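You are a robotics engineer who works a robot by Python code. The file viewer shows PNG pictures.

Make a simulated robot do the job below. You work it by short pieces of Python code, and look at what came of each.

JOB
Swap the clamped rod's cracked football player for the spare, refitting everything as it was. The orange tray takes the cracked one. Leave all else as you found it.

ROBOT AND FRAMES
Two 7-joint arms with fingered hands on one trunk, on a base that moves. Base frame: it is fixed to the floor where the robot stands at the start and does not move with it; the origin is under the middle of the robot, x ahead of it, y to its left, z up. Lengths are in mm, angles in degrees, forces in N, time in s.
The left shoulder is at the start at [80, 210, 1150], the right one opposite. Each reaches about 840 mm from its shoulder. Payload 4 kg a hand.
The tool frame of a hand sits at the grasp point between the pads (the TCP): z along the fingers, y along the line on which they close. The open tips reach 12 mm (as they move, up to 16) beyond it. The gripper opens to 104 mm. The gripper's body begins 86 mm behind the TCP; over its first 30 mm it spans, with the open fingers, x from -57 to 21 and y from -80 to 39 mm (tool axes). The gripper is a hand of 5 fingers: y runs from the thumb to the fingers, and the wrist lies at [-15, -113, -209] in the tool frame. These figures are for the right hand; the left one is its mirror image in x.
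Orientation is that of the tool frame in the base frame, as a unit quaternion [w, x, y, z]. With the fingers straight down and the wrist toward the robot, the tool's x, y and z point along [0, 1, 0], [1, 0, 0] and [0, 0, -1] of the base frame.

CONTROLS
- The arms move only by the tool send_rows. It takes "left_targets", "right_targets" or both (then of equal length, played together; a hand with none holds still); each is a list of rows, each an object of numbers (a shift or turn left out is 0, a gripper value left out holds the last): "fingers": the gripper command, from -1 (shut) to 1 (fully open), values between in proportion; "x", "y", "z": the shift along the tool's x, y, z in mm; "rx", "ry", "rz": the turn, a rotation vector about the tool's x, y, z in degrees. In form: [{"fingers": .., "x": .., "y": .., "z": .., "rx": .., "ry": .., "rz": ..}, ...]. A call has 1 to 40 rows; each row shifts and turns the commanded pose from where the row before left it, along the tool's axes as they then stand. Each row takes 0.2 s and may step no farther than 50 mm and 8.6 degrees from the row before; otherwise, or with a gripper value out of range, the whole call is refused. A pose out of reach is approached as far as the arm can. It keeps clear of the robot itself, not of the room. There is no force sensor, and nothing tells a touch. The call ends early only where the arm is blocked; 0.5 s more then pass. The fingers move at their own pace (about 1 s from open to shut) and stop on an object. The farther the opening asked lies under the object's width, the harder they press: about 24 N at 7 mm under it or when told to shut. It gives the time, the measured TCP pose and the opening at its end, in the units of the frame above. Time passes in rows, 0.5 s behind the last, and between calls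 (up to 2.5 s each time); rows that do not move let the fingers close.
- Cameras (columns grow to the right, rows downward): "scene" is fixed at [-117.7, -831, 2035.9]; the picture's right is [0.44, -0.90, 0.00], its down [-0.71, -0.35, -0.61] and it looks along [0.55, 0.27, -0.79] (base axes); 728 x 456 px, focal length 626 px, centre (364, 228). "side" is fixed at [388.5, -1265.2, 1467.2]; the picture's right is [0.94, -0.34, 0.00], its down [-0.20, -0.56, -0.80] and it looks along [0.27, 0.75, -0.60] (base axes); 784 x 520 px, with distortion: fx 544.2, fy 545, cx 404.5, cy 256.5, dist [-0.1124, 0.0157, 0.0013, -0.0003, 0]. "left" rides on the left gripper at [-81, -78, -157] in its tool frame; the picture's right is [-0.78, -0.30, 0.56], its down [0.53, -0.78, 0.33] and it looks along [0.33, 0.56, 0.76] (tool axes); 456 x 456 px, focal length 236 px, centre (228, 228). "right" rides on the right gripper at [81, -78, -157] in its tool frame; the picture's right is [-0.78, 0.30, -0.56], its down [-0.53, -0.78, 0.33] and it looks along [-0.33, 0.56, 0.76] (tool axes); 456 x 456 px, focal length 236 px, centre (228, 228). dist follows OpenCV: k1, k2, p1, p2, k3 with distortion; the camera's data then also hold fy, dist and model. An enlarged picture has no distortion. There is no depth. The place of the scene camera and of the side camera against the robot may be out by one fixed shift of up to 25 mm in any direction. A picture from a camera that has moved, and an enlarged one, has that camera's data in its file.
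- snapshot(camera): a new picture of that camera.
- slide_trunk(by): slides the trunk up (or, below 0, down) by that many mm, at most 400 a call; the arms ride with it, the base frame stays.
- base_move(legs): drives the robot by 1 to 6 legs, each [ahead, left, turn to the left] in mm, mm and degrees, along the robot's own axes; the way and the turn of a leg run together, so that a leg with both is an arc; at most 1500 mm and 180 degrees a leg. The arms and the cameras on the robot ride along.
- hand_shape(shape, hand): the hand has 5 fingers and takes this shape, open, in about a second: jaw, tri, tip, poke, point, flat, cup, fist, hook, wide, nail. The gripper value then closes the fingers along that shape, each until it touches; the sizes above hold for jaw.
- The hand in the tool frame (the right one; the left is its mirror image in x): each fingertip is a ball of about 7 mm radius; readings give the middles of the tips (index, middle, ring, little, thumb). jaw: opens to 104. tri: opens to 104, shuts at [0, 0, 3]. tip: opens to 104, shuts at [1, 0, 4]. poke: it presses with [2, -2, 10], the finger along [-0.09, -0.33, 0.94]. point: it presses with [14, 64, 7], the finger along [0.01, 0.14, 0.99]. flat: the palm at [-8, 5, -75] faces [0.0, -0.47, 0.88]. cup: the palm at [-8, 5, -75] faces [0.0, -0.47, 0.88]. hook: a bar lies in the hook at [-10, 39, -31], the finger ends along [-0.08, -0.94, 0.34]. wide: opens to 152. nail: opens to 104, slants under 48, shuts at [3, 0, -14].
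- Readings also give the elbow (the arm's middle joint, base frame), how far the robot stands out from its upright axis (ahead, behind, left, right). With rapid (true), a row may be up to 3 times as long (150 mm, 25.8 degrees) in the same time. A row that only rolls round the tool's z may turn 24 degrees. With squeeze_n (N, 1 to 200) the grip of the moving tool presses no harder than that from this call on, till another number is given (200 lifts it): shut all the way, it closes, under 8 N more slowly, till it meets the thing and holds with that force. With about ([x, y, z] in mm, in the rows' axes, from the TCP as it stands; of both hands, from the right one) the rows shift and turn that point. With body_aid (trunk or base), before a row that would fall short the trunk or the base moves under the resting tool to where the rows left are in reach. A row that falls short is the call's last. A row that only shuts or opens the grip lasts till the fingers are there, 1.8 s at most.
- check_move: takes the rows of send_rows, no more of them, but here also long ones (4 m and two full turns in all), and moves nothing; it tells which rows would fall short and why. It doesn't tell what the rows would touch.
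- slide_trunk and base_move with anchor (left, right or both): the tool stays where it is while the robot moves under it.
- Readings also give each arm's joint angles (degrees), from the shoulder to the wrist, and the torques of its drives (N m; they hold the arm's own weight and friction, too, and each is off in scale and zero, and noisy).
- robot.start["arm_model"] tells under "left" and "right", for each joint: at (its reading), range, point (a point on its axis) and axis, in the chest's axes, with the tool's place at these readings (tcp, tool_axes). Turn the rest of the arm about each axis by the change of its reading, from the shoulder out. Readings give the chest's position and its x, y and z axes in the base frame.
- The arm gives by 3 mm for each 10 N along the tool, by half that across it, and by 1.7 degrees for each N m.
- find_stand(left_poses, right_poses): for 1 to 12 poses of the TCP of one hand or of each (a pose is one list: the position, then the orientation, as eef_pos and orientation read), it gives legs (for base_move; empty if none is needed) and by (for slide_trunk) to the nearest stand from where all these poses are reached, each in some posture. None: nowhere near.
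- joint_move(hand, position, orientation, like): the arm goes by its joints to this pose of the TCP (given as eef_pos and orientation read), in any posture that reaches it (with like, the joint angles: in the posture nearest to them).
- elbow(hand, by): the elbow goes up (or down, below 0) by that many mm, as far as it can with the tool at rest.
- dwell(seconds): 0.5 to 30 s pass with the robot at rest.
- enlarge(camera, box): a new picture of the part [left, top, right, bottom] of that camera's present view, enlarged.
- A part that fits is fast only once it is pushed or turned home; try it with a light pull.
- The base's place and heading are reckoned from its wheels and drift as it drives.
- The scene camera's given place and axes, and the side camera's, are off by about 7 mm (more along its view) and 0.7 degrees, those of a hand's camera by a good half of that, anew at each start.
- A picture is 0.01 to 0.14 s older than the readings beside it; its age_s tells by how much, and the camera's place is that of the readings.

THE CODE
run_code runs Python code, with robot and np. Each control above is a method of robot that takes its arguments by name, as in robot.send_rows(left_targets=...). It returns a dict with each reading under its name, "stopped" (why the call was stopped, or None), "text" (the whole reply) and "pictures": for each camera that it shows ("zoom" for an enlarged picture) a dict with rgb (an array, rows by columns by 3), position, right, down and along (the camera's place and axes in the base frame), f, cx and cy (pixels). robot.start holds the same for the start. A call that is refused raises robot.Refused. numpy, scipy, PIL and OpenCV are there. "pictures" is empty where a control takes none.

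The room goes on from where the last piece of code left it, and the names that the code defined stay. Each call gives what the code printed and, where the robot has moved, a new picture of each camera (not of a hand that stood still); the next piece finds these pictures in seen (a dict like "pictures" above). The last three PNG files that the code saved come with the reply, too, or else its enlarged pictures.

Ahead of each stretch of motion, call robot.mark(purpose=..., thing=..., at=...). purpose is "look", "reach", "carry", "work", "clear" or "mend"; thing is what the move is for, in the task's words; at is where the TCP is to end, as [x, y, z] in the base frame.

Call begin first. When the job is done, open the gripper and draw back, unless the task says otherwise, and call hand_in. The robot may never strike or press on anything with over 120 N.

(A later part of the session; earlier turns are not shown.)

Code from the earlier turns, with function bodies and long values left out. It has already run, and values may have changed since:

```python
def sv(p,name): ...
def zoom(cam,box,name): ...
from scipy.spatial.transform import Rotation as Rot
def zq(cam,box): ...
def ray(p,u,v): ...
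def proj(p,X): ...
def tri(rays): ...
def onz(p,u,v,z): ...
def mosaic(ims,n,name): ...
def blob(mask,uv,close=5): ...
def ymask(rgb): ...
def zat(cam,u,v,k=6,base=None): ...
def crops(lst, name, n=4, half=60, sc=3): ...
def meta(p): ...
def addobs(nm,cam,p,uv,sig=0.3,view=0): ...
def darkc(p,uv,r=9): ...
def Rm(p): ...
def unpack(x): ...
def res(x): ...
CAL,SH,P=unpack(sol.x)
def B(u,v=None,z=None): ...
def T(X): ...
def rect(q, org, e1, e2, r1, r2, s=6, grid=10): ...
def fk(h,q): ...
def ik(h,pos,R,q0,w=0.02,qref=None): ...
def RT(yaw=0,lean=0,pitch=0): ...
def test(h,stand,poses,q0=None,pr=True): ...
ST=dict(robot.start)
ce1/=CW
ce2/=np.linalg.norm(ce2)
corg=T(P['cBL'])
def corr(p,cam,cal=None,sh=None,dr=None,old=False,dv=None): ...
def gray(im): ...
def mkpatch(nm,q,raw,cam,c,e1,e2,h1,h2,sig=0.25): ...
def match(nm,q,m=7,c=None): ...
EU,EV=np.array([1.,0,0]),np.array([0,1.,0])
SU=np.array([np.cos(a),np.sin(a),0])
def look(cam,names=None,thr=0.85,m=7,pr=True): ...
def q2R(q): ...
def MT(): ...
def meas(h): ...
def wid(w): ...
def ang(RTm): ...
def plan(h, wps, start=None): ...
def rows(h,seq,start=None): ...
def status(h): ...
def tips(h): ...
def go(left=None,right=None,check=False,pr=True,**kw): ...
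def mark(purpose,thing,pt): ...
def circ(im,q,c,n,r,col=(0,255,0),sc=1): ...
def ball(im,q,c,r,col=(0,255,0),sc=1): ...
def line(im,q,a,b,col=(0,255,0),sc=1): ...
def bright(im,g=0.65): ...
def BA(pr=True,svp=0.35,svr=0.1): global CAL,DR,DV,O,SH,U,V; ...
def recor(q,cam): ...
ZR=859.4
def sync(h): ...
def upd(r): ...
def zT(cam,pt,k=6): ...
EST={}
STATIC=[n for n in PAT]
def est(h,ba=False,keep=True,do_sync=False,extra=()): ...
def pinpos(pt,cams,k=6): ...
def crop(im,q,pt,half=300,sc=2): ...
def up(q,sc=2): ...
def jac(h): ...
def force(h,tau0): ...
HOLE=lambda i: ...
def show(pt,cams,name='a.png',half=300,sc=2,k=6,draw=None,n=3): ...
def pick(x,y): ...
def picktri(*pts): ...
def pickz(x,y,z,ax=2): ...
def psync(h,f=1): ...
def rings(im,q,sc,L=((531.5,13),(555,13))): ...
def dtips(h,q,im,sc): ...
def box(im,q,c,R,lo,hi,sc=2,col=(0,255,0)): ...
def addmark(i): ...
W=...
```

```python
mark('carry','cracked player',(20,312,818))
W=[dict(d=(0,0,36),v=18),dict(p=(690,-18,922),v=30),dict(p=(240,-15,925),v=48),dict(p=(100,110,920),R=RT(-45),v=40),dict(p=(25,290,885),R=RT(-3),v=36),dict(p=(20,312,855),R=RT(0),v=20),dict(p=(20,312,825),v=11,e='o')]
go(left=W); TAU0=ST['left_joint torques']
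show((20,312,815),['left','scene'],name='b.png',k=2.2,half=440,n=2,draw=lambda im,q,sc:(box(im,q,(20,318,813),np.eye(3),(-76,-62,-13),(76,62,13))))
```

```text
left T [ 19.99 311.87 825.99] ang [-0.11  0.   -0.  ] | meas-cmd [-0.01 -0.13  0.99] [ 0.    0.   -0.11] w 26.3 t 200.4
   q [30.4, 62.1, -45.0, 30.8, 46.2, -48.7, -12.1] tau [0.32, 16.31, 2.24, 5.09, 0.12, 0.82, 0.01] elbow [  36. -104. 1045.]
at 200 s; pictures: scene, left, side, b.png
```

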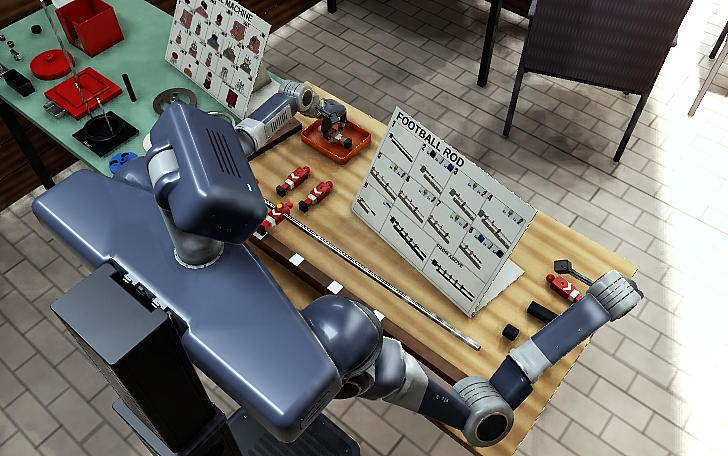

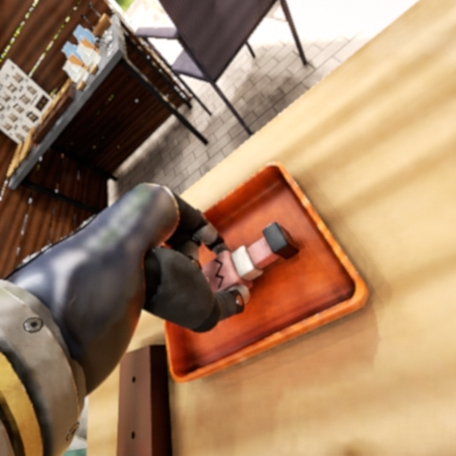

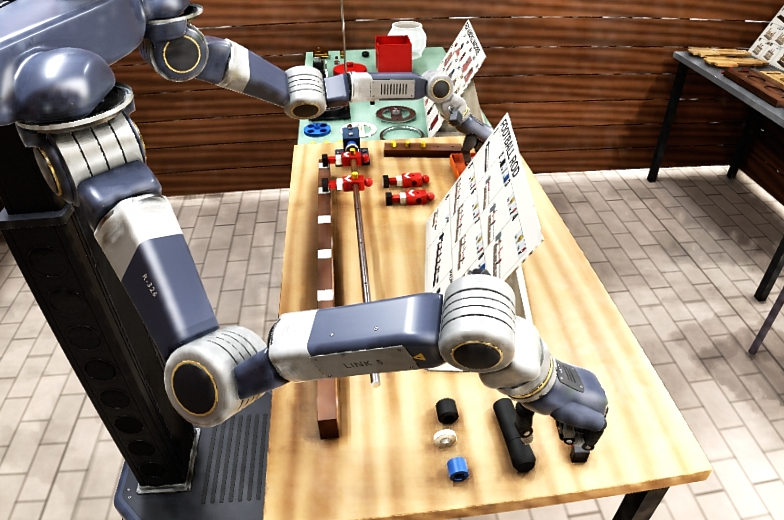

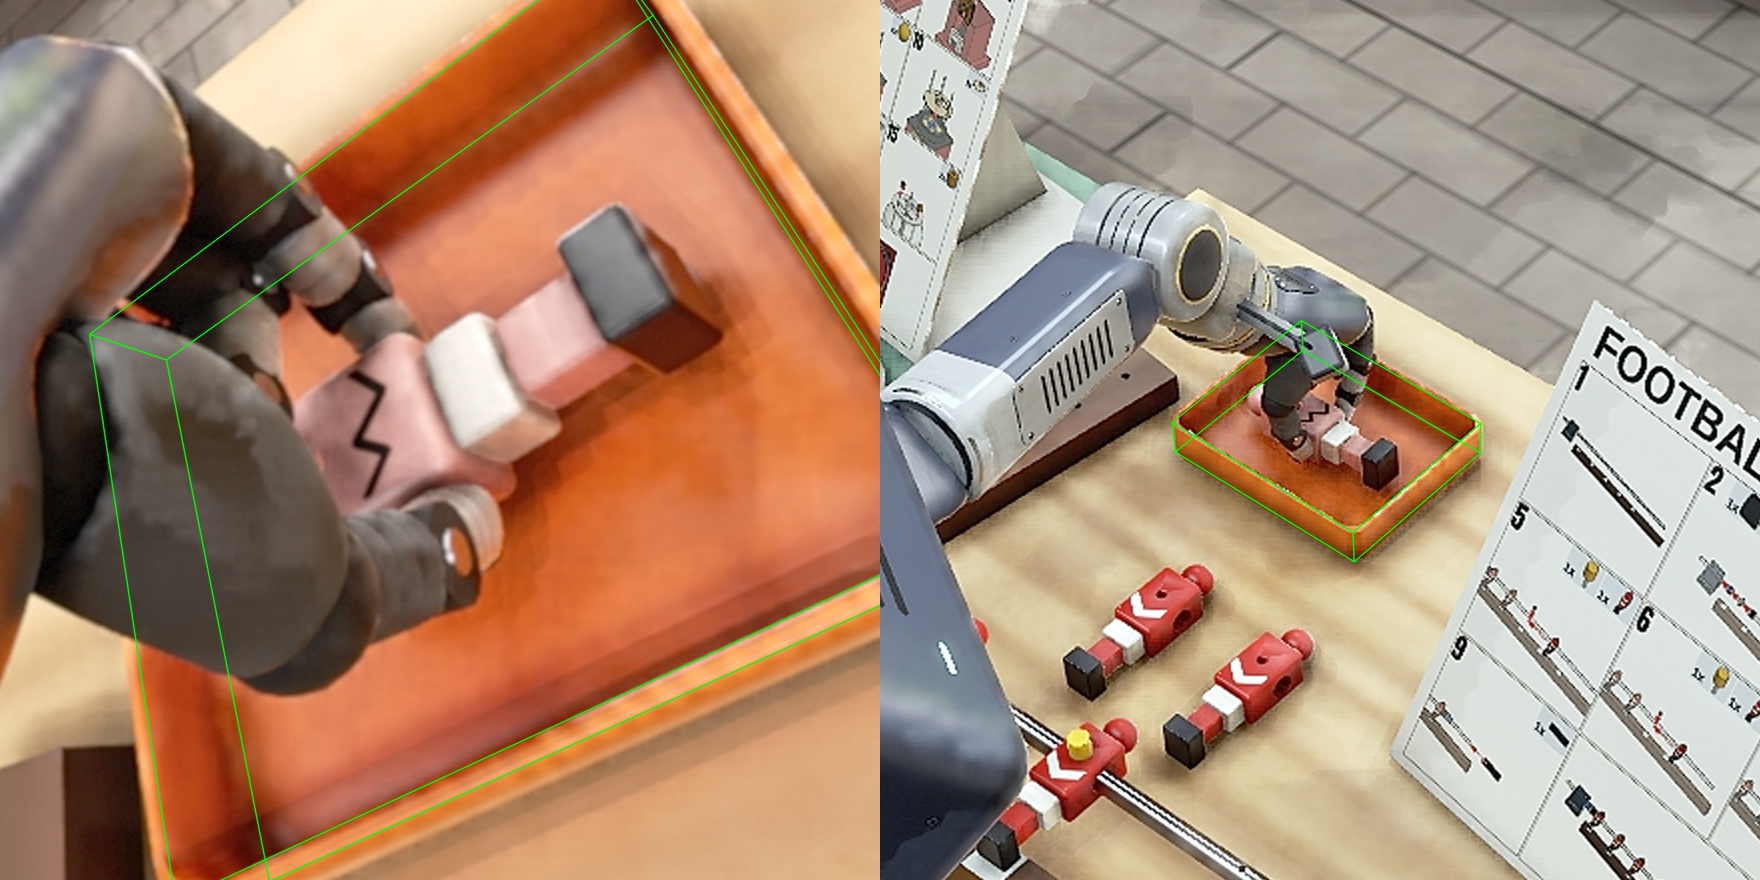

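```python
go(left=[dict(d=(0,0,-7.5),v=2.5)]); print(force('left',TAU0))
mark('clear','cracked player',(20,312,870))
go(left=[dict(w=26,n=1),dict(w=42,n=3),dict(d=(0,0,45),v=22)],pr=False)
mark('reach','spare player',(330,-18,925))
go(left=[dict(p=(60,200,915),R=RT(-22),v=40),dict(p=(140,50,930),R=RT(-60),v=40),dict(p=(330,-18,925),R=RT(-90),w=46,v=45,e='o')])
addmark(3)
est('left',ba=True)
show((20,312,815),['scene'],name='b.png',k=5,half=400,n=1)
```

```text
left T [ 20.43 313.09 820.39] ang [-0.11  0.02 -0.16] | meas-cmd [0.43 1.09 2.89] [ 0.16  0.02 -0.11] w 26.3 t 201.3
   q [29.9, 61.9, -44.8, 29.7, 46.3, -47.6, -12.6] tau [0.08, 14.85, 1.89, 4.1, 0.02, 0.58, -0.04] elbow [  40. -105. 1043.]
[-0.08  0.32 -2.72]
left T [330.61 -17.95 927.49] ang [-89.66   0.23   0.03] | meas-cmd [0.61 0.05 2.49] [0.23 0.03 0.34] w 45.4 t 207.7
   q [42.1, 43.5, -65.2, 107.8, 71.9, -92.1, -39.6] tau [0.48, 7.08, 2.74, 2.78, 0.5, 0.63, 0.03] elbow [  36. -181.  977.]
side 0 {'mark3': (0.99, [-0.2, 0.0])}
chi2 92.6 dof 387 max 2.6 spacing 120.00 O [ 687.3  -102.8     0.98] ang -12.97 DR [-0.93 -1.36 -0.17] sd pin5 [0.36 0.38 0.52]
  left [-0.26  0.18 -3.98  0.37  0.1  -0.05] [0.4  0.4  0.45 0.06 0.05 0.05]
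  right [-2.27 -2.05  2.57 -0.12 -0.04 -0.15] [0.48 0.45 0.49 0.07 0.06 0.06]
  last views {('left', 53): array([ 0.04,  1.21, -0.06,  0.  , -0.05,  0.04]), ('left', 55): array([-0.52, -0.87, -0.41,  0.04,  0.01, -0.05])}
 est left 8 pts dv [-0.52 -0.87 -0.41  0.04  0.01 -0.05] res 0.16 T [331.67 -18.44 927.12] ang [-89.71   0.21   0.07] est-cmd [ 1.58 -0.25  2.09]
at 208 s; pictures: scene, left, side, b.png
```

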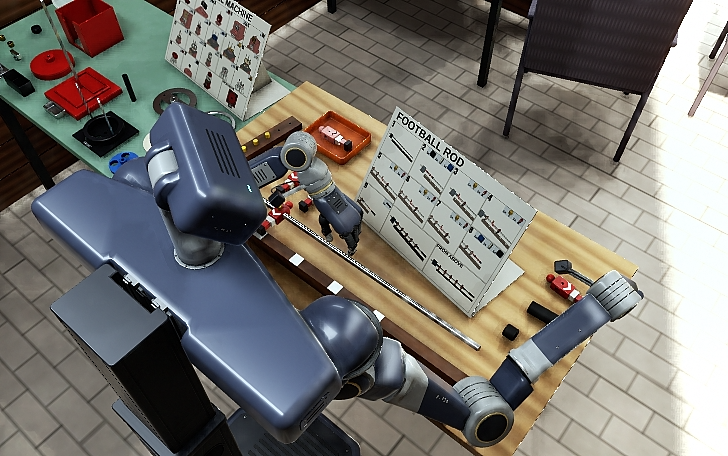

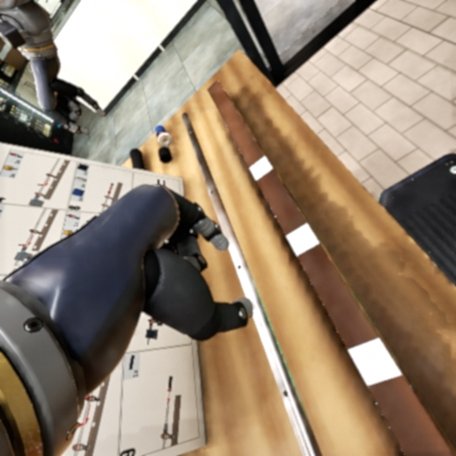

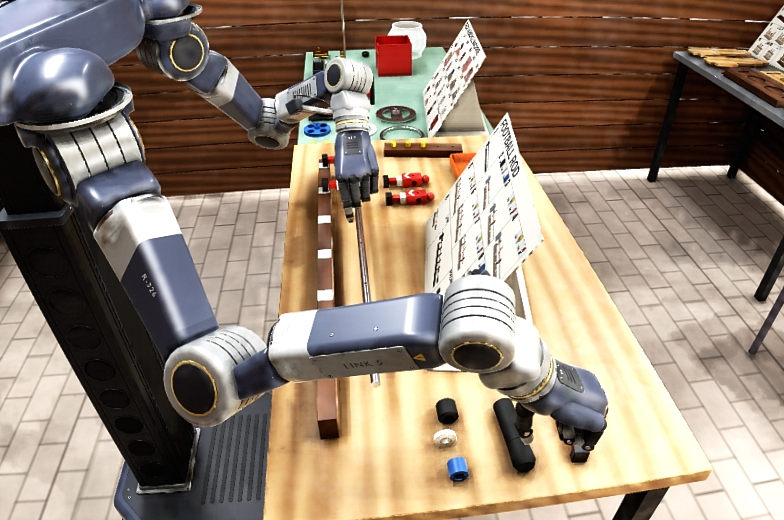

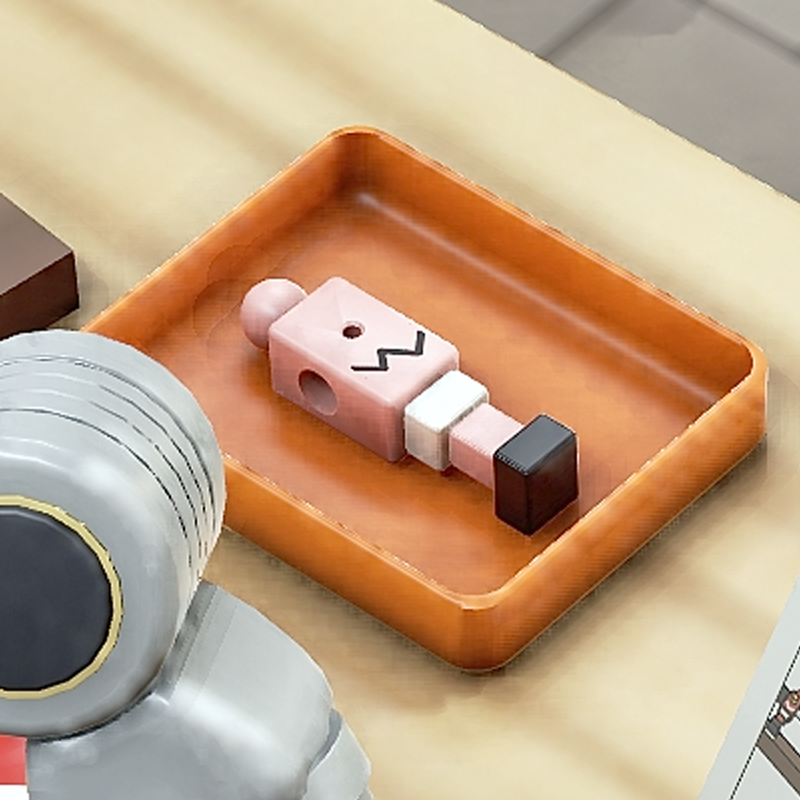

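```python
ims=[]
for u in(240,360,480):
    for c in('side','scene','left'):
        ims.append(rect(zT(c,(u,0,866)),(u,0,866.2),EU,EV,(-12,12),(-9,9),14,2))
mosaic(ims,3,'b.png')
def carddist(X):
    d=np.array(X)-corg; a=np.clip(d@ce1,-9,412); b=np.clip(d@ce2,-9,296); return np.linalg.norm(d-a*ce1-b*ce2)
def camclear(h,seq):
    out=[]
    for p,R,g in seq:
        s=1 if h=='right' else -1
        c=np.array([81*s,-78,-157])-12*np.array([-0.33*s,0.56,0.76])
        pts=[(c,26),((c+np.array([-15*s,-85,-160]))/2,10),(np.array([-15*s,-113,-209]),50),(np.array([-10*s,20,-70]),40)]
        out.append(min(carddist(T(p+R@x))-r for x,r in pts))
    return np.round(out)
sp=T(P['spare'])+SU*18.3; print(sp, T(P['chevS']))
LEAN=10
Wa=[dict(p=(sp[0]+45,sp[1]-5,870),R=RT(-6.7,LEAN),w=46,v=35,e='i'),dict(p=(sp[0]+12,sp[1]-1.4,838),v=20),dict(p=(sp[0],sp[1],815.5),w=40,v=10)]
Wb=[dict(p=(sp[0]+15,sp[1],845),v=16),dict(p=(820,200,890),R=RT(-20,LEAN),v=40),dict(p=(815,40,895),R=RT(-68,LEAN),v=40),dict(p=(760,-18,880),R=RT(-90,LEAN),v=30),dict(p=(728,-18,863),v=15),dict(p=(675,-18,862.3),v=30)]
print(camclear('right',plan('right',Wa+Wb)))
go(right=Wa+Wb,check=True)
```

```text
[767.41 278.77 825.23] [765.66 278.35 826.06]
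[121. 100.  83.  71.  59.  48.  38.  35.  32.  29.  32.  36.  40.  52.  70.  91.  94.  99. 105. 112. 120. 129. 138. 136. 137. 139. 134. 131. 128. 130. 134.]
31 rows every row is in reach
right fingertips at the last pose, as now bent (base frame): [[513.0, -787.0, 859.0], [503.0, -749.0, 908.0], [487.0, -742.0, 913.0], [474.0, -738.0, 917.0], [526.0, -725.0, 860.0]]
at 208 s; pictures: scene, side, b.png
```

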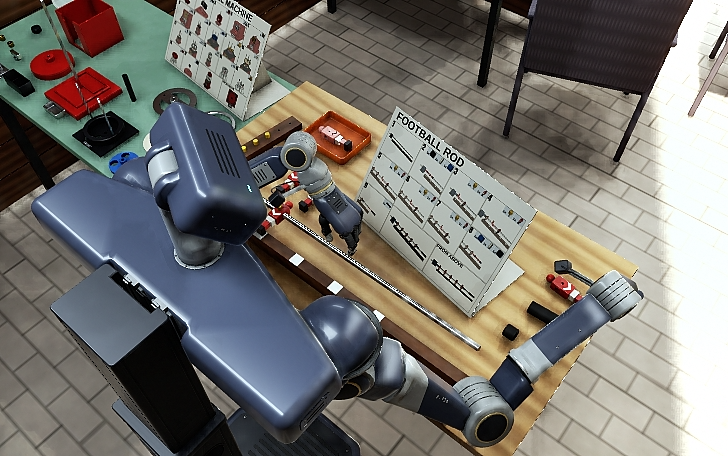

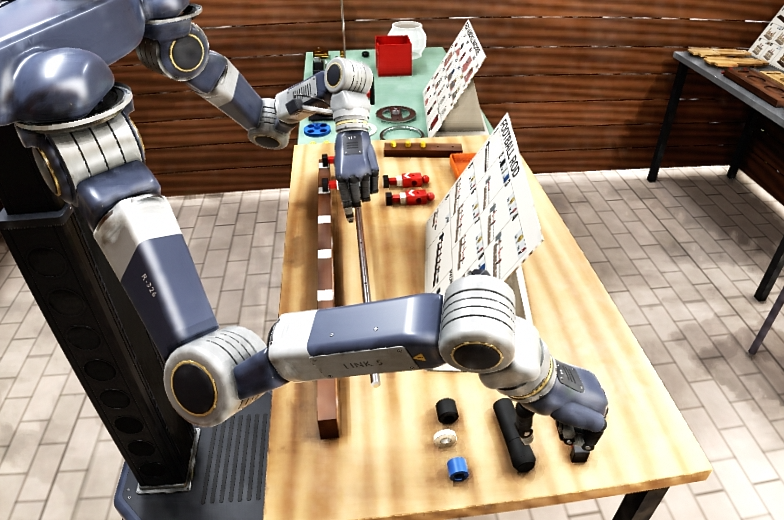

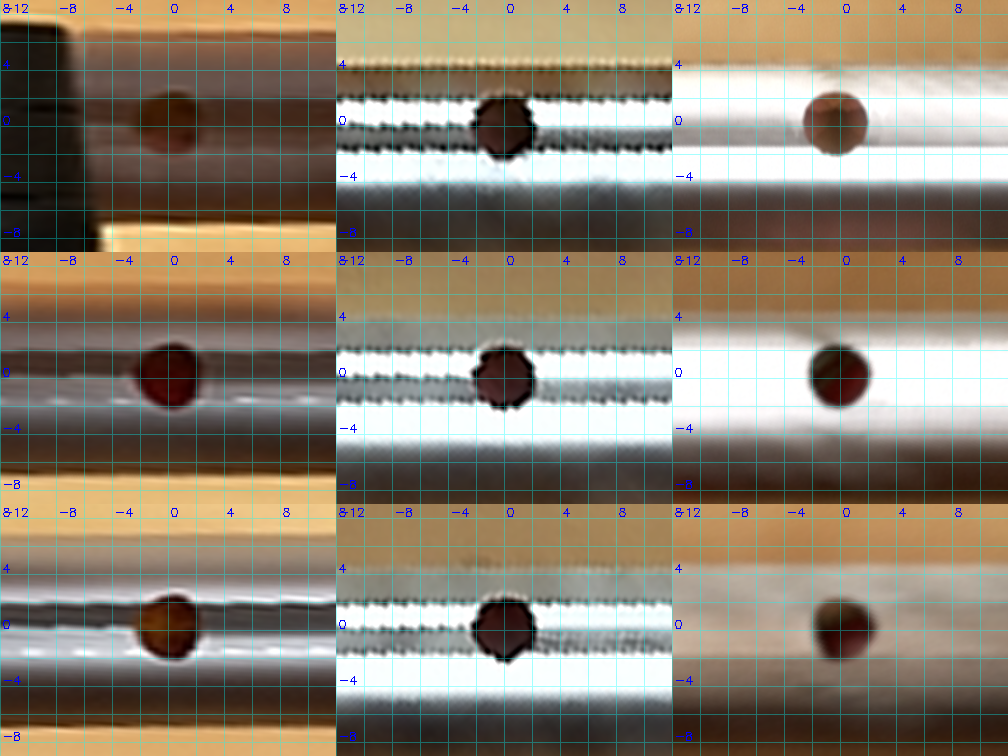

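```python
mark('reach','spare player',(sp[0],sp[1],815.5))
est('right',keep=False); psync('right',0.5)
go(right=Wa[:2])
est('right'); print(ST['right_fingertips'])
RS=Rot.from_euler('z',90-6.7,degrees=True).as_matrix()
show(sp,['right','side'],name='b.png',k=4,half=400,n=2,draw=lambda im,q,sc:(box(im,q,T(P['spare'])-[0,0,12.7],RS,(-14,-28,-12.7),(14,20,12.7)),dtips('right',q,im,sc)))
```

```text
est right 1 pts dv [ 0.67 -0.04  0.37  0.01 -0.05 -0.02] res 0.05 T [851.17 201.27 924.65] ang [ 0.13  0.11 -0.12] est-cmd [ 0.83  1.71 -0.59]
right T [778.44 276.78 838.62] ang [-6.66 10.03  0.09] | meas-cmd [-0.97 -0.58  0.62] [-0.08  0.04  0.06] w 45.6 t 210.3
   q [34.4, 54.7, -29.4, 42.0, 39.4, -57.4, -9.7] tau [0.77, 14.75, 1.73, 9.53, 0.38, 0.55, -0.32] elbow [ 743. -134. 1012.]
 est right no points T [778.44 276.78 838.62] ang [-6.66 10.03  0.09] est-cmd [-0.97 -0.58  0.62]
[[0.2, 30.2, 4.1], [-8.9, -3.6, -47.0], [-24.4, -6.9, -55.1], [-36.5, -8.1, -62.7], [0.4, -31.5, 2.8]]
at 210 s; pictures: scene, right, side, b.png
```

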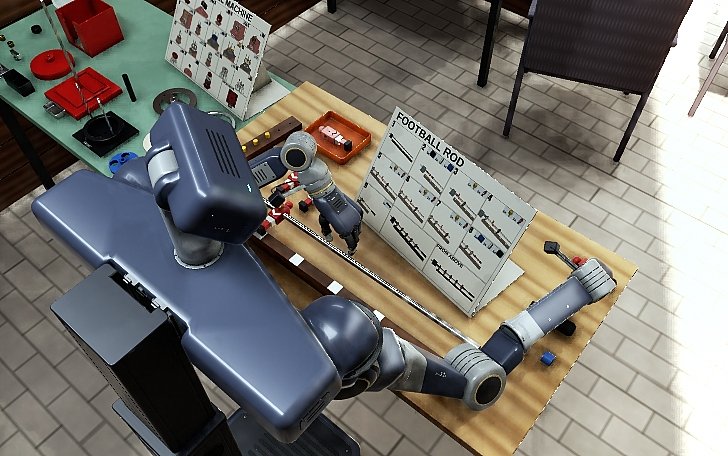

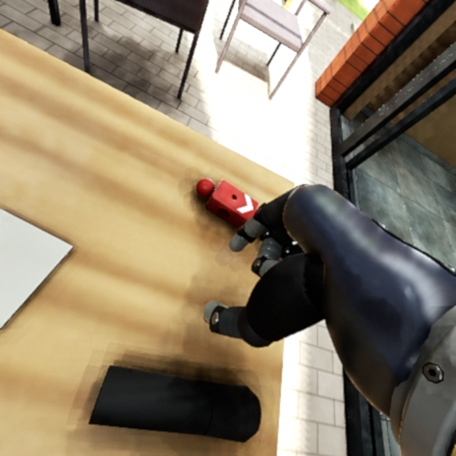

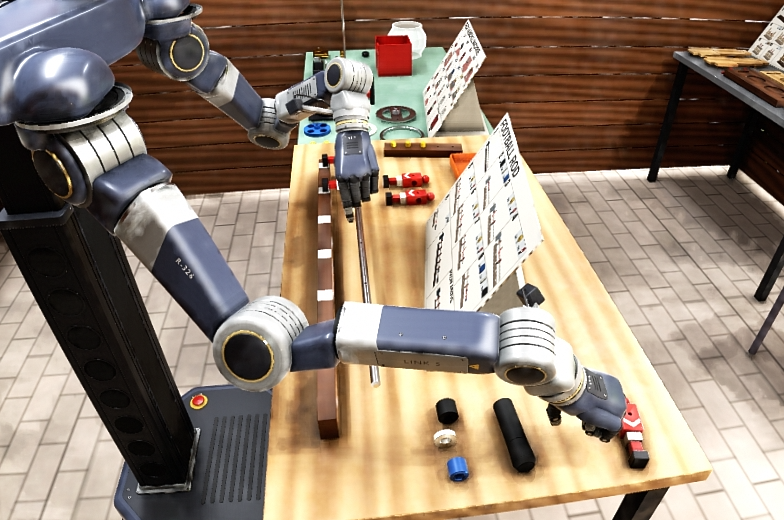

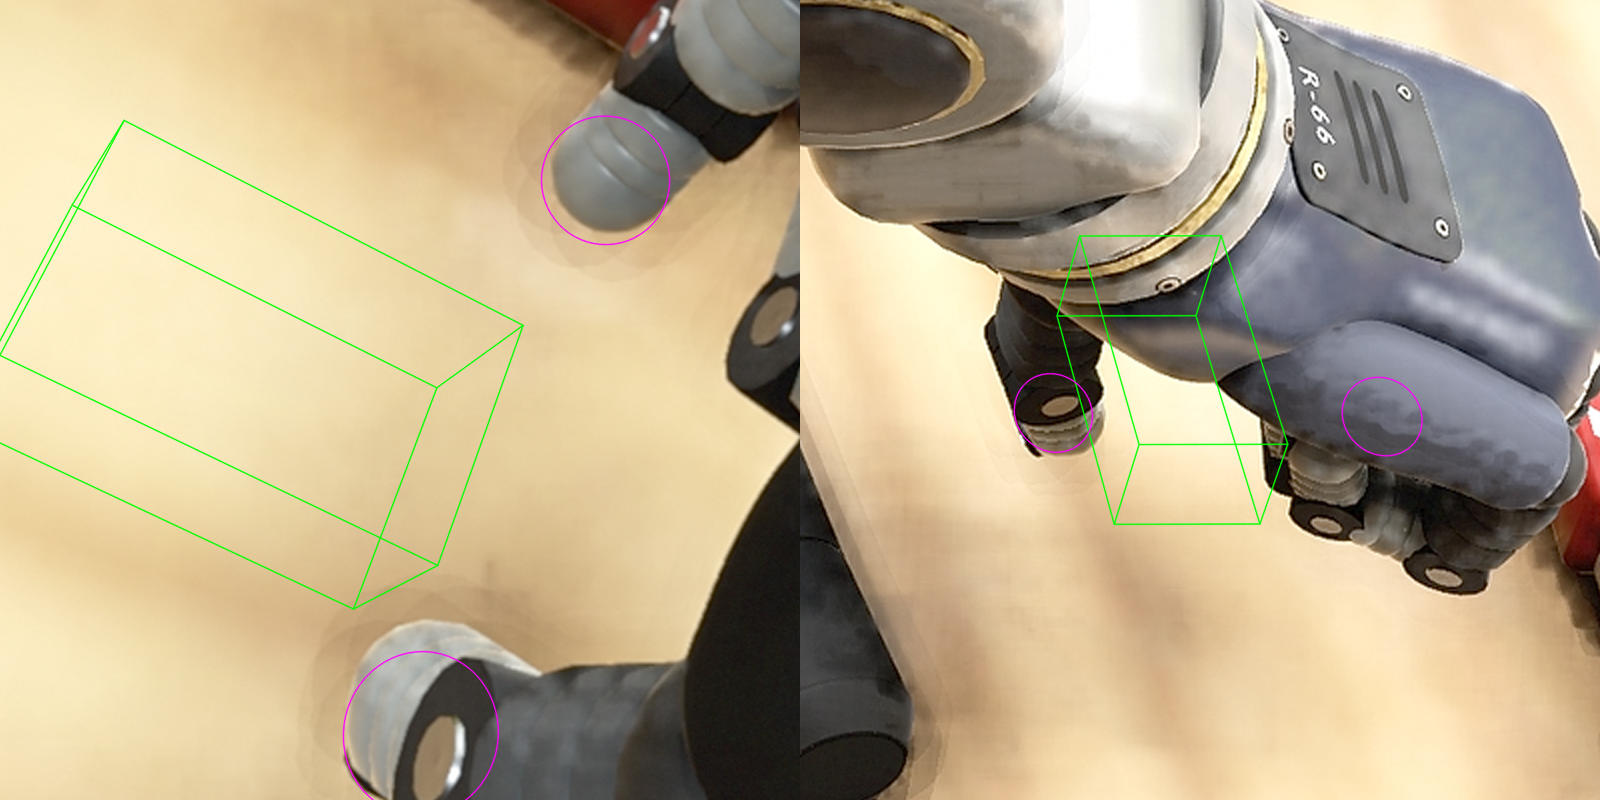

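```python
STATIC.remove('chevS')
qs=[zT(c,(775,350,820),k) for c,k in(('right',3),('side',5),('scene',6))]
mosaic([rect(q,(0,0,825.3),EU,EV,(700,870),(300,400),6) for q in qs],1,'b.png')
print(ST['text'] if 'text' in ST else '')
```

```text
t: 0.0
left_eef_pos: [492.0, -73.2, 1003.1]
left_orientation: [-0.001, 0.707, 0.707, 0.0]
left_gripper_width: 103.5
left_shape: jaw
left_fingertips: [[-5.7, 57.9, 2.9], [10.1, 59.3, 4.1], [27.7, 60.1, 0.1], [42.9, 57.3, -19.1], [-0.5, -59.1, 2.2]]
left_joint angles: [-36.7, 55.2, -7.4, 88.1, -19.5, -113.2, 30.0]
left_joint torques: [0.59, 12.95, 0.14, 3.56, -0.42, 0.7, -0.01]
left_elbow: [273.4, 71.1, 961.2]
right_eef_pos: [310.0, -450.7, 1034.6]
right_orientation: [-0.001, 0.707, 0.707, 0.0]
right_gripper_width: 103.7
right_shape: jaw
right_fingertips: [[5.8, 57.8, 3.3], [-11.0, 58.4, 4.4], [-27.6, 59.1, 0.0], [-42.9, 57.5, -18.9], [0.5, -59.4, 2.5]]
right_joint angles: [92.3, 57.9, -30.4, 113.8, 73.7, -115.3, -6.1]
right_joint torques: [0.21, 8.96, 2.29, 2.5, 0.13, 0.67, -0.25]
right_elbow: [59.9, -450.4, 977.4]
trunk travel left (down, up): [-525.0, 315.0]
robot x, y, heading: [0.8, -1.6, -0.1]
stands out: [568.0, 270.0, 298.0, 524.0]
chest position: [1.8, -1.7, 1150.9]
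chest axes: [[1.0, 0.0, -0.0019], [0.0, 1.0, 0.0018], [0.0019, -0.0018, 1.0]]
at 210 s; pictures: b.png
```

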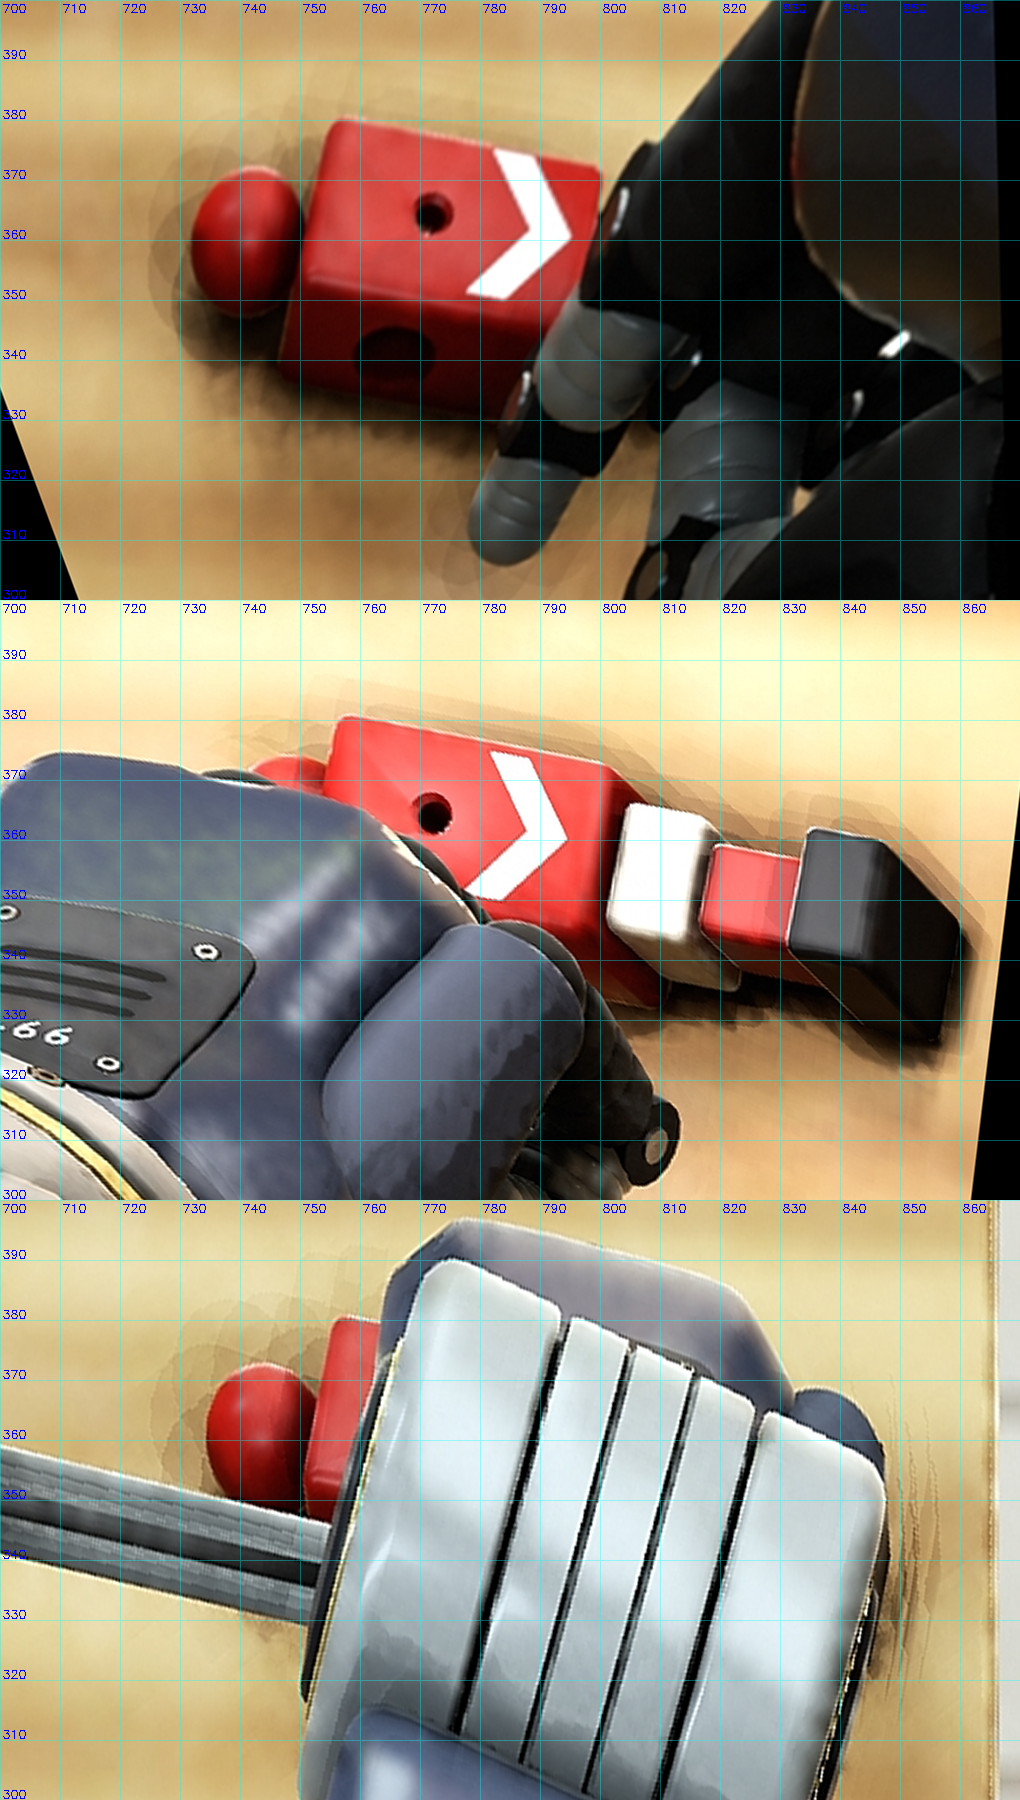

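```python
a=np.radians(-10.6); SU=np.array([np.cos(a),np.sin(a),0]); SH0=np.array([772,364.3,825.3]); sp=SH0+SU*18.3
for PIT in(0,-4,-7):
    Wa=[dict(p=(sp[0],sp[1]-25,856),R=RT(-10.6,0,PIT),w=48,v=25,e='i'),dict(p=(sp[0],sp[1],842),v=15),dict(p=(sp[0],sp[1],815.5),w=40,v=10)]
    Wb=[dict(p=(sp[0]+5,sp[1]-5,845),v=16),dict(p=(825,220,890),R=RT(-20,0,PIT),v=40),dict(p=(830,40,895),R=RT(-68,0,PIT),v=40),dict(p=(760,-18,880),R=RT(-90,0,PIT),v=30),dict(p=(728,-18,863),v=15),dict(p=(675,-18,862.3),v=30)]
    print(PIT,camclear('right',plan('right',Wa+Wb)))
    go(right=Wa+Wb,check=True)
```

```text
0 [ 33.  32.  42.  54.  67.  71.  76.  80.  72.  64.  41.  29.  34.  52.  56.  62.  70.  79.  89. 100. 113. 109. 107. 106. 107. 102.  99.  96.  98. 102.]
30 rows right hand would fall short: row 5, 7 (row 5: joint 4 at its end (1 is at the shoulder); short by 15.0 mm and 0.0 degrees; another posture of the arm reaches the last pose; with body_aid the robot looks for a place from which the rows are in reach)
right fingertips at the last pose, as now bent (base frame): [[511.0, -785.0, 859.0], [510.0, -750.0, 910.0], [495.0, -744.0, 918.0], [484.0, -740.0, 925.0], [525.0, -726.0, 860.0]]
-4 [ 33.  29.  35.  48.  60.  65.  69.  73.  65.  57.  35.  25.  33.  54.  57.  63.  70.  78.  87.  97. 109. 104. 102. 101. 102.  98.  95.  93.  97. 101.]
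30 rows right hand would fall short: row 6, 8 (row 6: joint 4 at its end (1 is at the shoulder); short by 9.0 mm and 0.0 degrees; another posture of the arm reaches the last pose; with body_aid the robot looks for a place from which the rows are in reach)
right fingertips at the last pose, as now bent (base frame): [[511.0, -786.0, 862.0], [510.0, -747.0, 910.0], [496.0, -740.0, 918.0], [484.0, -736.0, 925.0], [525.0, -726.0, 859.0]]
-7 [ 32.  27.  31.  43.  56.  60.  65.  69.  61.  53.  32.  23.  33.  55.  58.  64.  70.  78.  86.  95. 106. 101.  99.  98.  99.  96.  93.  92.  95.  99.]
30 rows every row is in reach
right fingertips at the last pose, as now bent (base frame): [[511.0, -786.0, 863.0], [511.0, -745.0, 910.0], [496.0, -737.0, 917.0], [485.0, -733.0, 924.0], [524.0, -726.0, 857.0]]
at 210 s; pictures: scene, side
```

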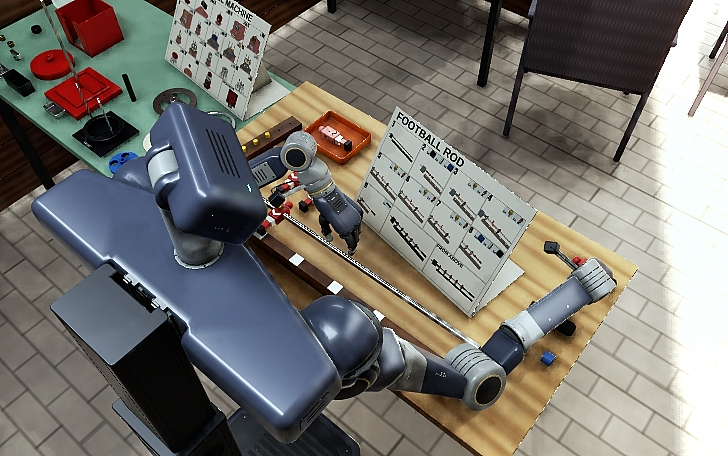

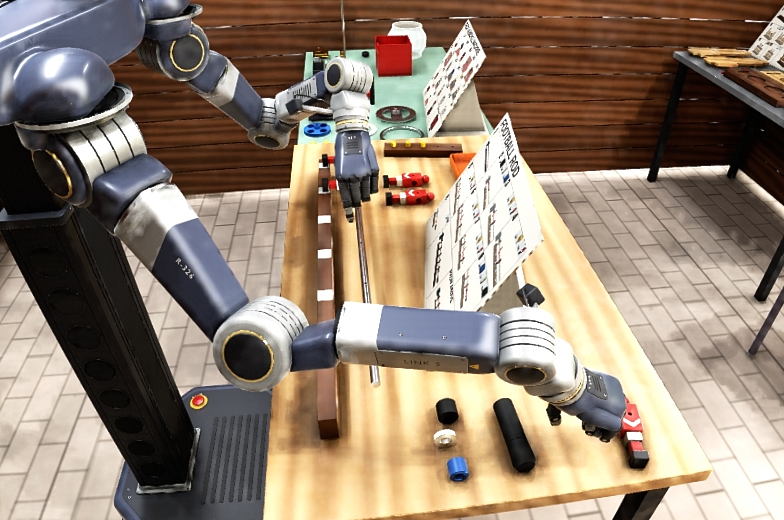

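```python
PIT=-8
mark('reach','spare player',(sp[0],sp[1],815.5))
psync('right',0.5)
go(right=[dict(p=(sp[0],sp[1]-25,856),R=RT(-10.6,0,PIT),w=48,v=25,e='i'),dict(p=(sp[0],sp[1],842),v=15)])
RS=Rot.from_euler('z',90-10.6,degrees=True).as_matrix()
EST['right']=meas('right')
show(sp,['right','side'],name='b.png',k=4,half=400,n=2,draw=lambda im,q,sc:(box(im,q,SH0-[0,0,12.7],RS,(-14,-28,-12.7),(14,20,12.7)),dtips('right',q,im,sc)))
```

```text
right T [788.66 360.72 841.62] ang [-10.41   0.05  -7.85] | meas-cmd [-1.33 -0.22 -0.38] [-0.13  0.08  0.19] w 47.1 t 212.4
   q [22.0, 67.5, -31.6, 14.9, 34.2, -35.6, -6.8] tau [0.78, 17.0, 0.79, 9.66, 0.03, 0.7, -0.28] elbow [ 713.  -74. 1069.]
at 212 s; pictures: scene, right, side, b.png
```

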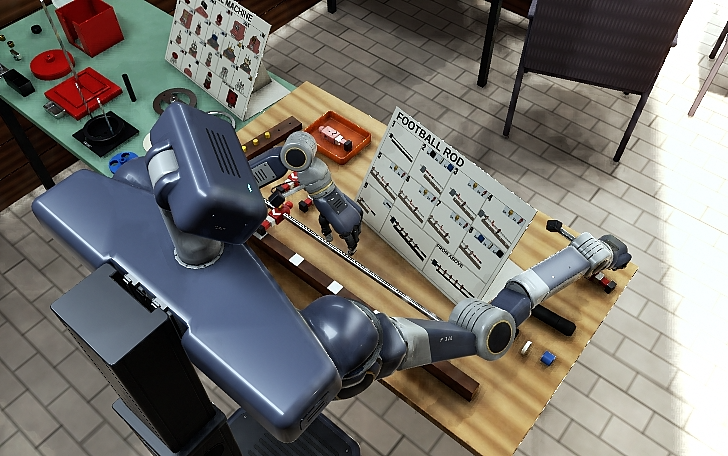

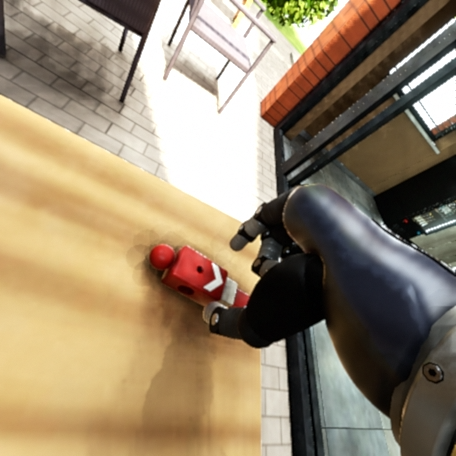

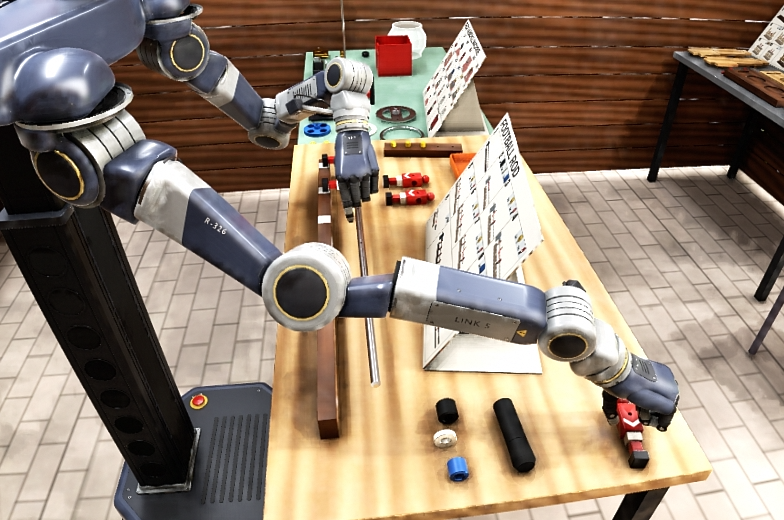

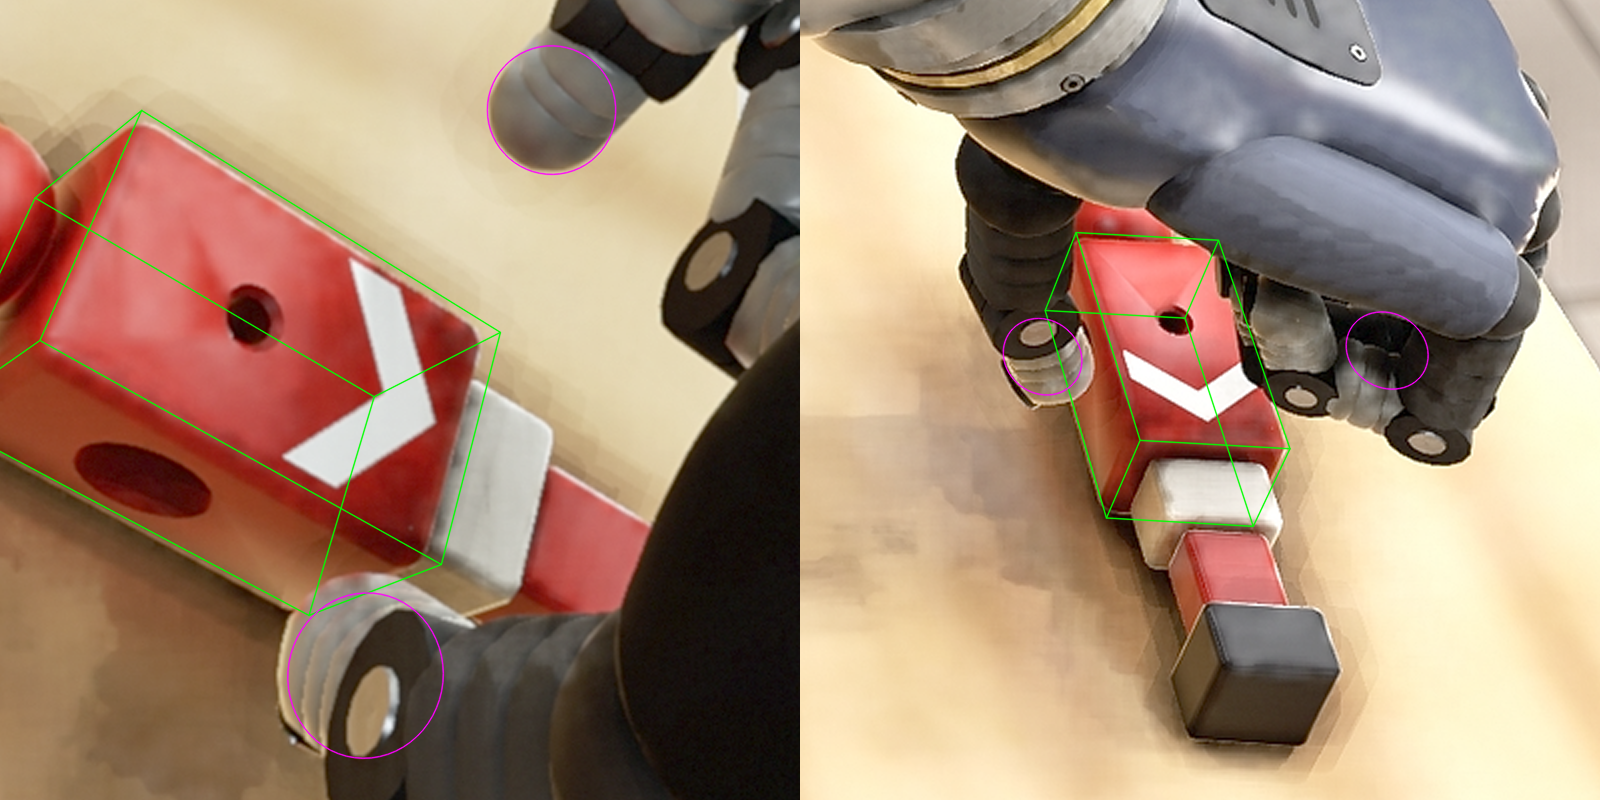

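```python
go(right=[dict(d=(0.9,-0.3,-21),w=40,v=8),dict(d=(0,0,-4.5),w=33,n=2),dict(w=0,n=1),dict(n=4)],squeeze_n=16)
print(ST['right_fingertips']); EST['right']=meas('right')
qg=zT('right',sp,3); PG=meas('right')
mark('carry','spare player',(728,-18,863))
go(right=[dict(d=(4,-6,28),v=10)])
p,R=meas('right'); dlt=T(p)-T(PG[0])
q2=zT('right',sp+dlt,3); q3=zT('side',sp+dlt,5)
ims=[]
for q,d in((qg,0),(q2,dlt),(q3,dlt)):
    im=up(q); box(im,q,SH0-[0,0,12.7]+d,RS,(-14,-28,-12.7),(14,20,12.7)); ims.append(crop(im,q,sp+d,320))
mosaic(ims,3,'b.png')
```

```text
right T [789.79 361.59 816.12] ang [-10.41   0.05  -7.85] | meas-cmd [-1.1   0.96 -0.38] [-0.13  0.08  0.19] w 27.2 t 216.3
   q [19.6, 68.9, -29.1, 6.1, 37.3, -29.7, -12.5] tau [0.33, 17.68, 0.76, 9.92, 0.18, 0.75, -0.3] elbow [ 705.  -70. 1073.]
[[1.2, 19.5, 3.8], [-8.9, -2.7, -58.6], [-25.3, -4.6, -64.9], [-37.6, -5.5, -70.2], [-0.7, -20.1, 2.1]]
right T [794.16 355.11 845.52] ang [-10.41   0.05  -7.85] | meas-cmd [-0.73  0.47  1.02] [-0.13  0.08  0.19] w 26.5 t 218.0
   q [23.8, 65.9, -31.5, 19.1, 33.1, -37.6, -6.0] tau [-0.25, 17.61, 1.41, 9.53, 0.2, 0.8, -0.3] elbow [ 719.  -82. 1060.]
at 218 s; pictures: scene, right, side, b.png
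```

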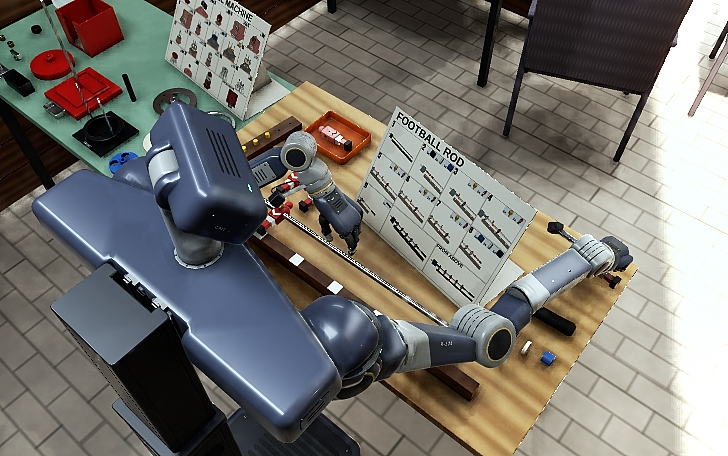

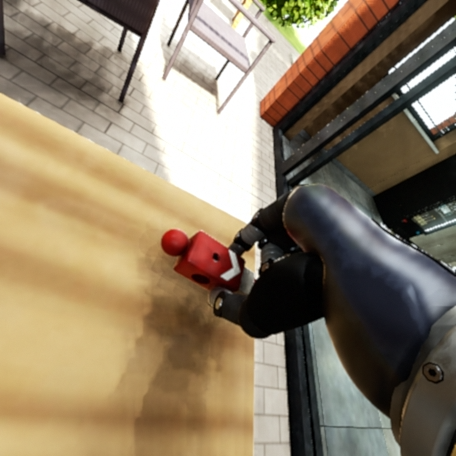

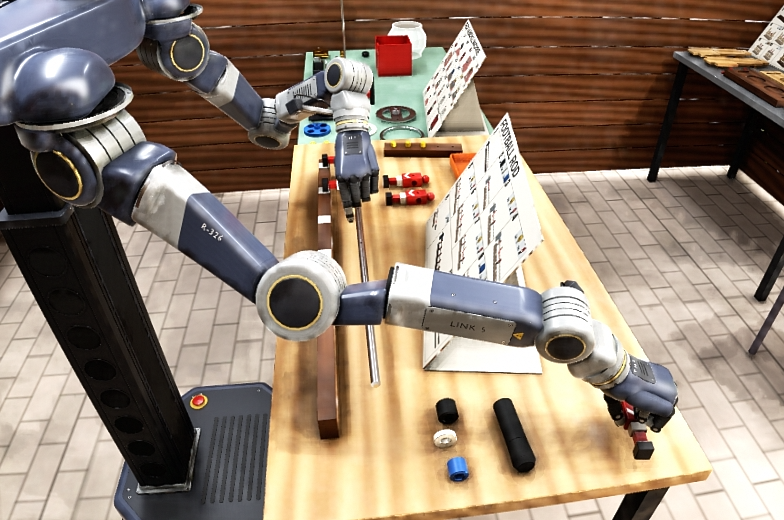

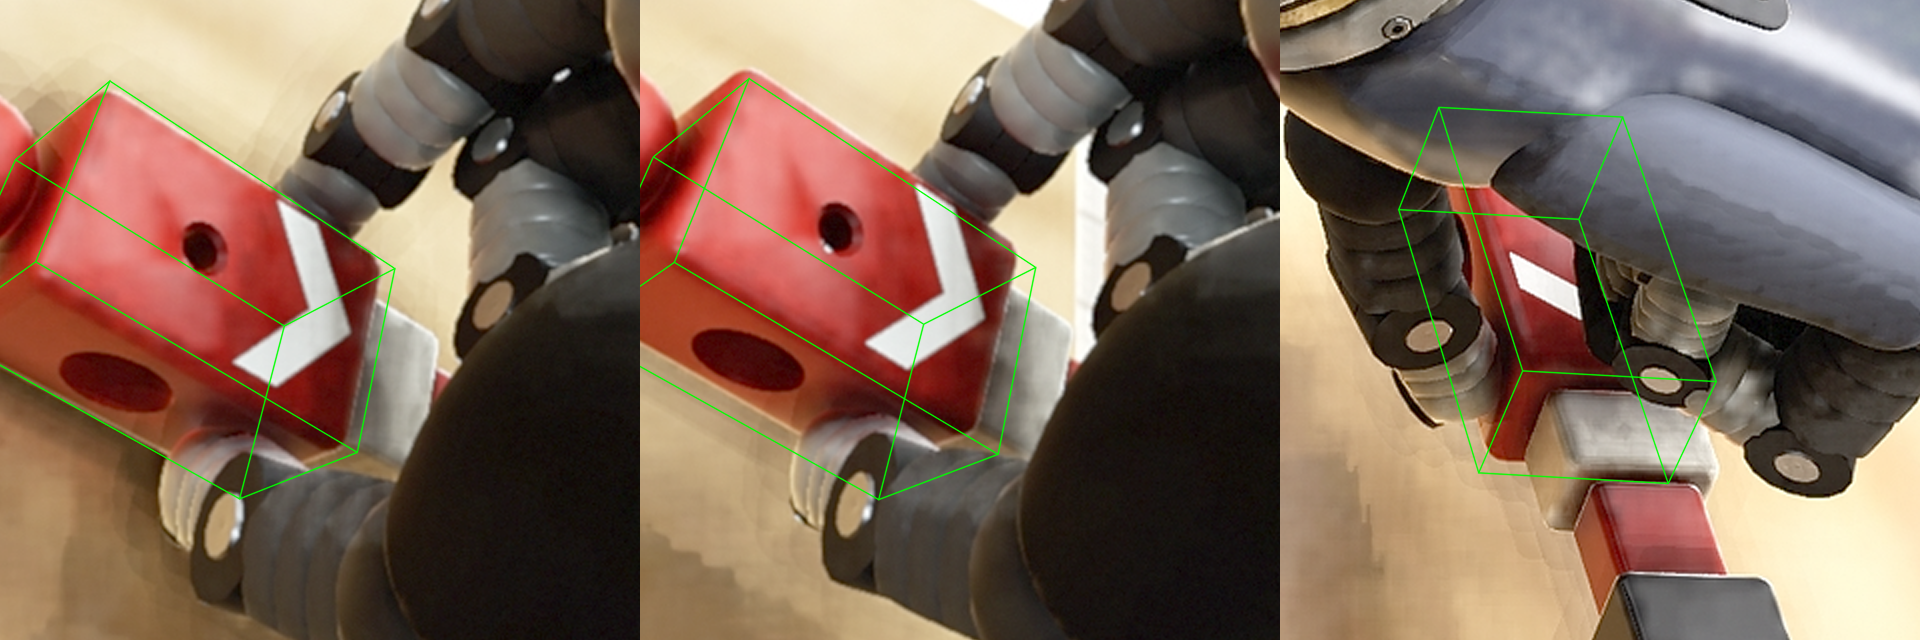

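```python
psync('right',0.0)
W=[dict(p=(830,220,890),R=RT(-20,0,PIT),v=40),dict(p=(832,50,895),R=RT(-66,0,PIT),v=40),dict(p=(765,-18,882),R=RT(-90,0,PIT),v=30),dict(p=(726,-18.3,866),v=16,e='o')]
print(camclear('right',plan('right',W)))
go(right=W)
est('right',ba=True)
def pl(im,q,sc,c,R=np.eye(3)):
    c=np.array(c,float); box(im,q,c,R,(-14,-28,-12.7),(14,20,12.7),sc)
    for s in(-14,14): circ(im,q,c+R@[s,0,0],R[:,0],7.4,(255,255,0),sc)
    circ(im,q,c+R@[0,0,12.7],R[:,2],3.3,(255,255,0),sc)
show((718,-15,863),['right','side','scene','left'],name='b.png',k=4,half=420,n=2,draw=lambda im,q,sc:(circ(im,q,(697.5,0.1,ZR),(1,0,0),7,(255,0,255),sc)))
```

```text
[ 31.  25.  37.  59.  62.  67.  73.  81.  90. 101.  98.  96.  97.  99.  96.  94.  94.  93.]
right T [725.3  -18.68 867.62] ang [-89.69   0.09  -8.07] | meas-cmd [-0.7  -0.38  1.62] [ 0.09 -0.07  0.31] w 26.2 t 222.5
   q [24.4, 10.8, -31.2, 108.4, -44.2, -114.9, 75.2] tau [0.8, 4.43, 0.62, 7.97, -0.79, 0.29, -0.24] elbow [ 627. -289.  902.]
 est right no points T [725.3  -18.68 867.62] ang [-89.69   0.09  -8.07] est-cmd [-0.7  -0.38  1.62]
at 222 s; pictures: scene, right, side, b.png
```

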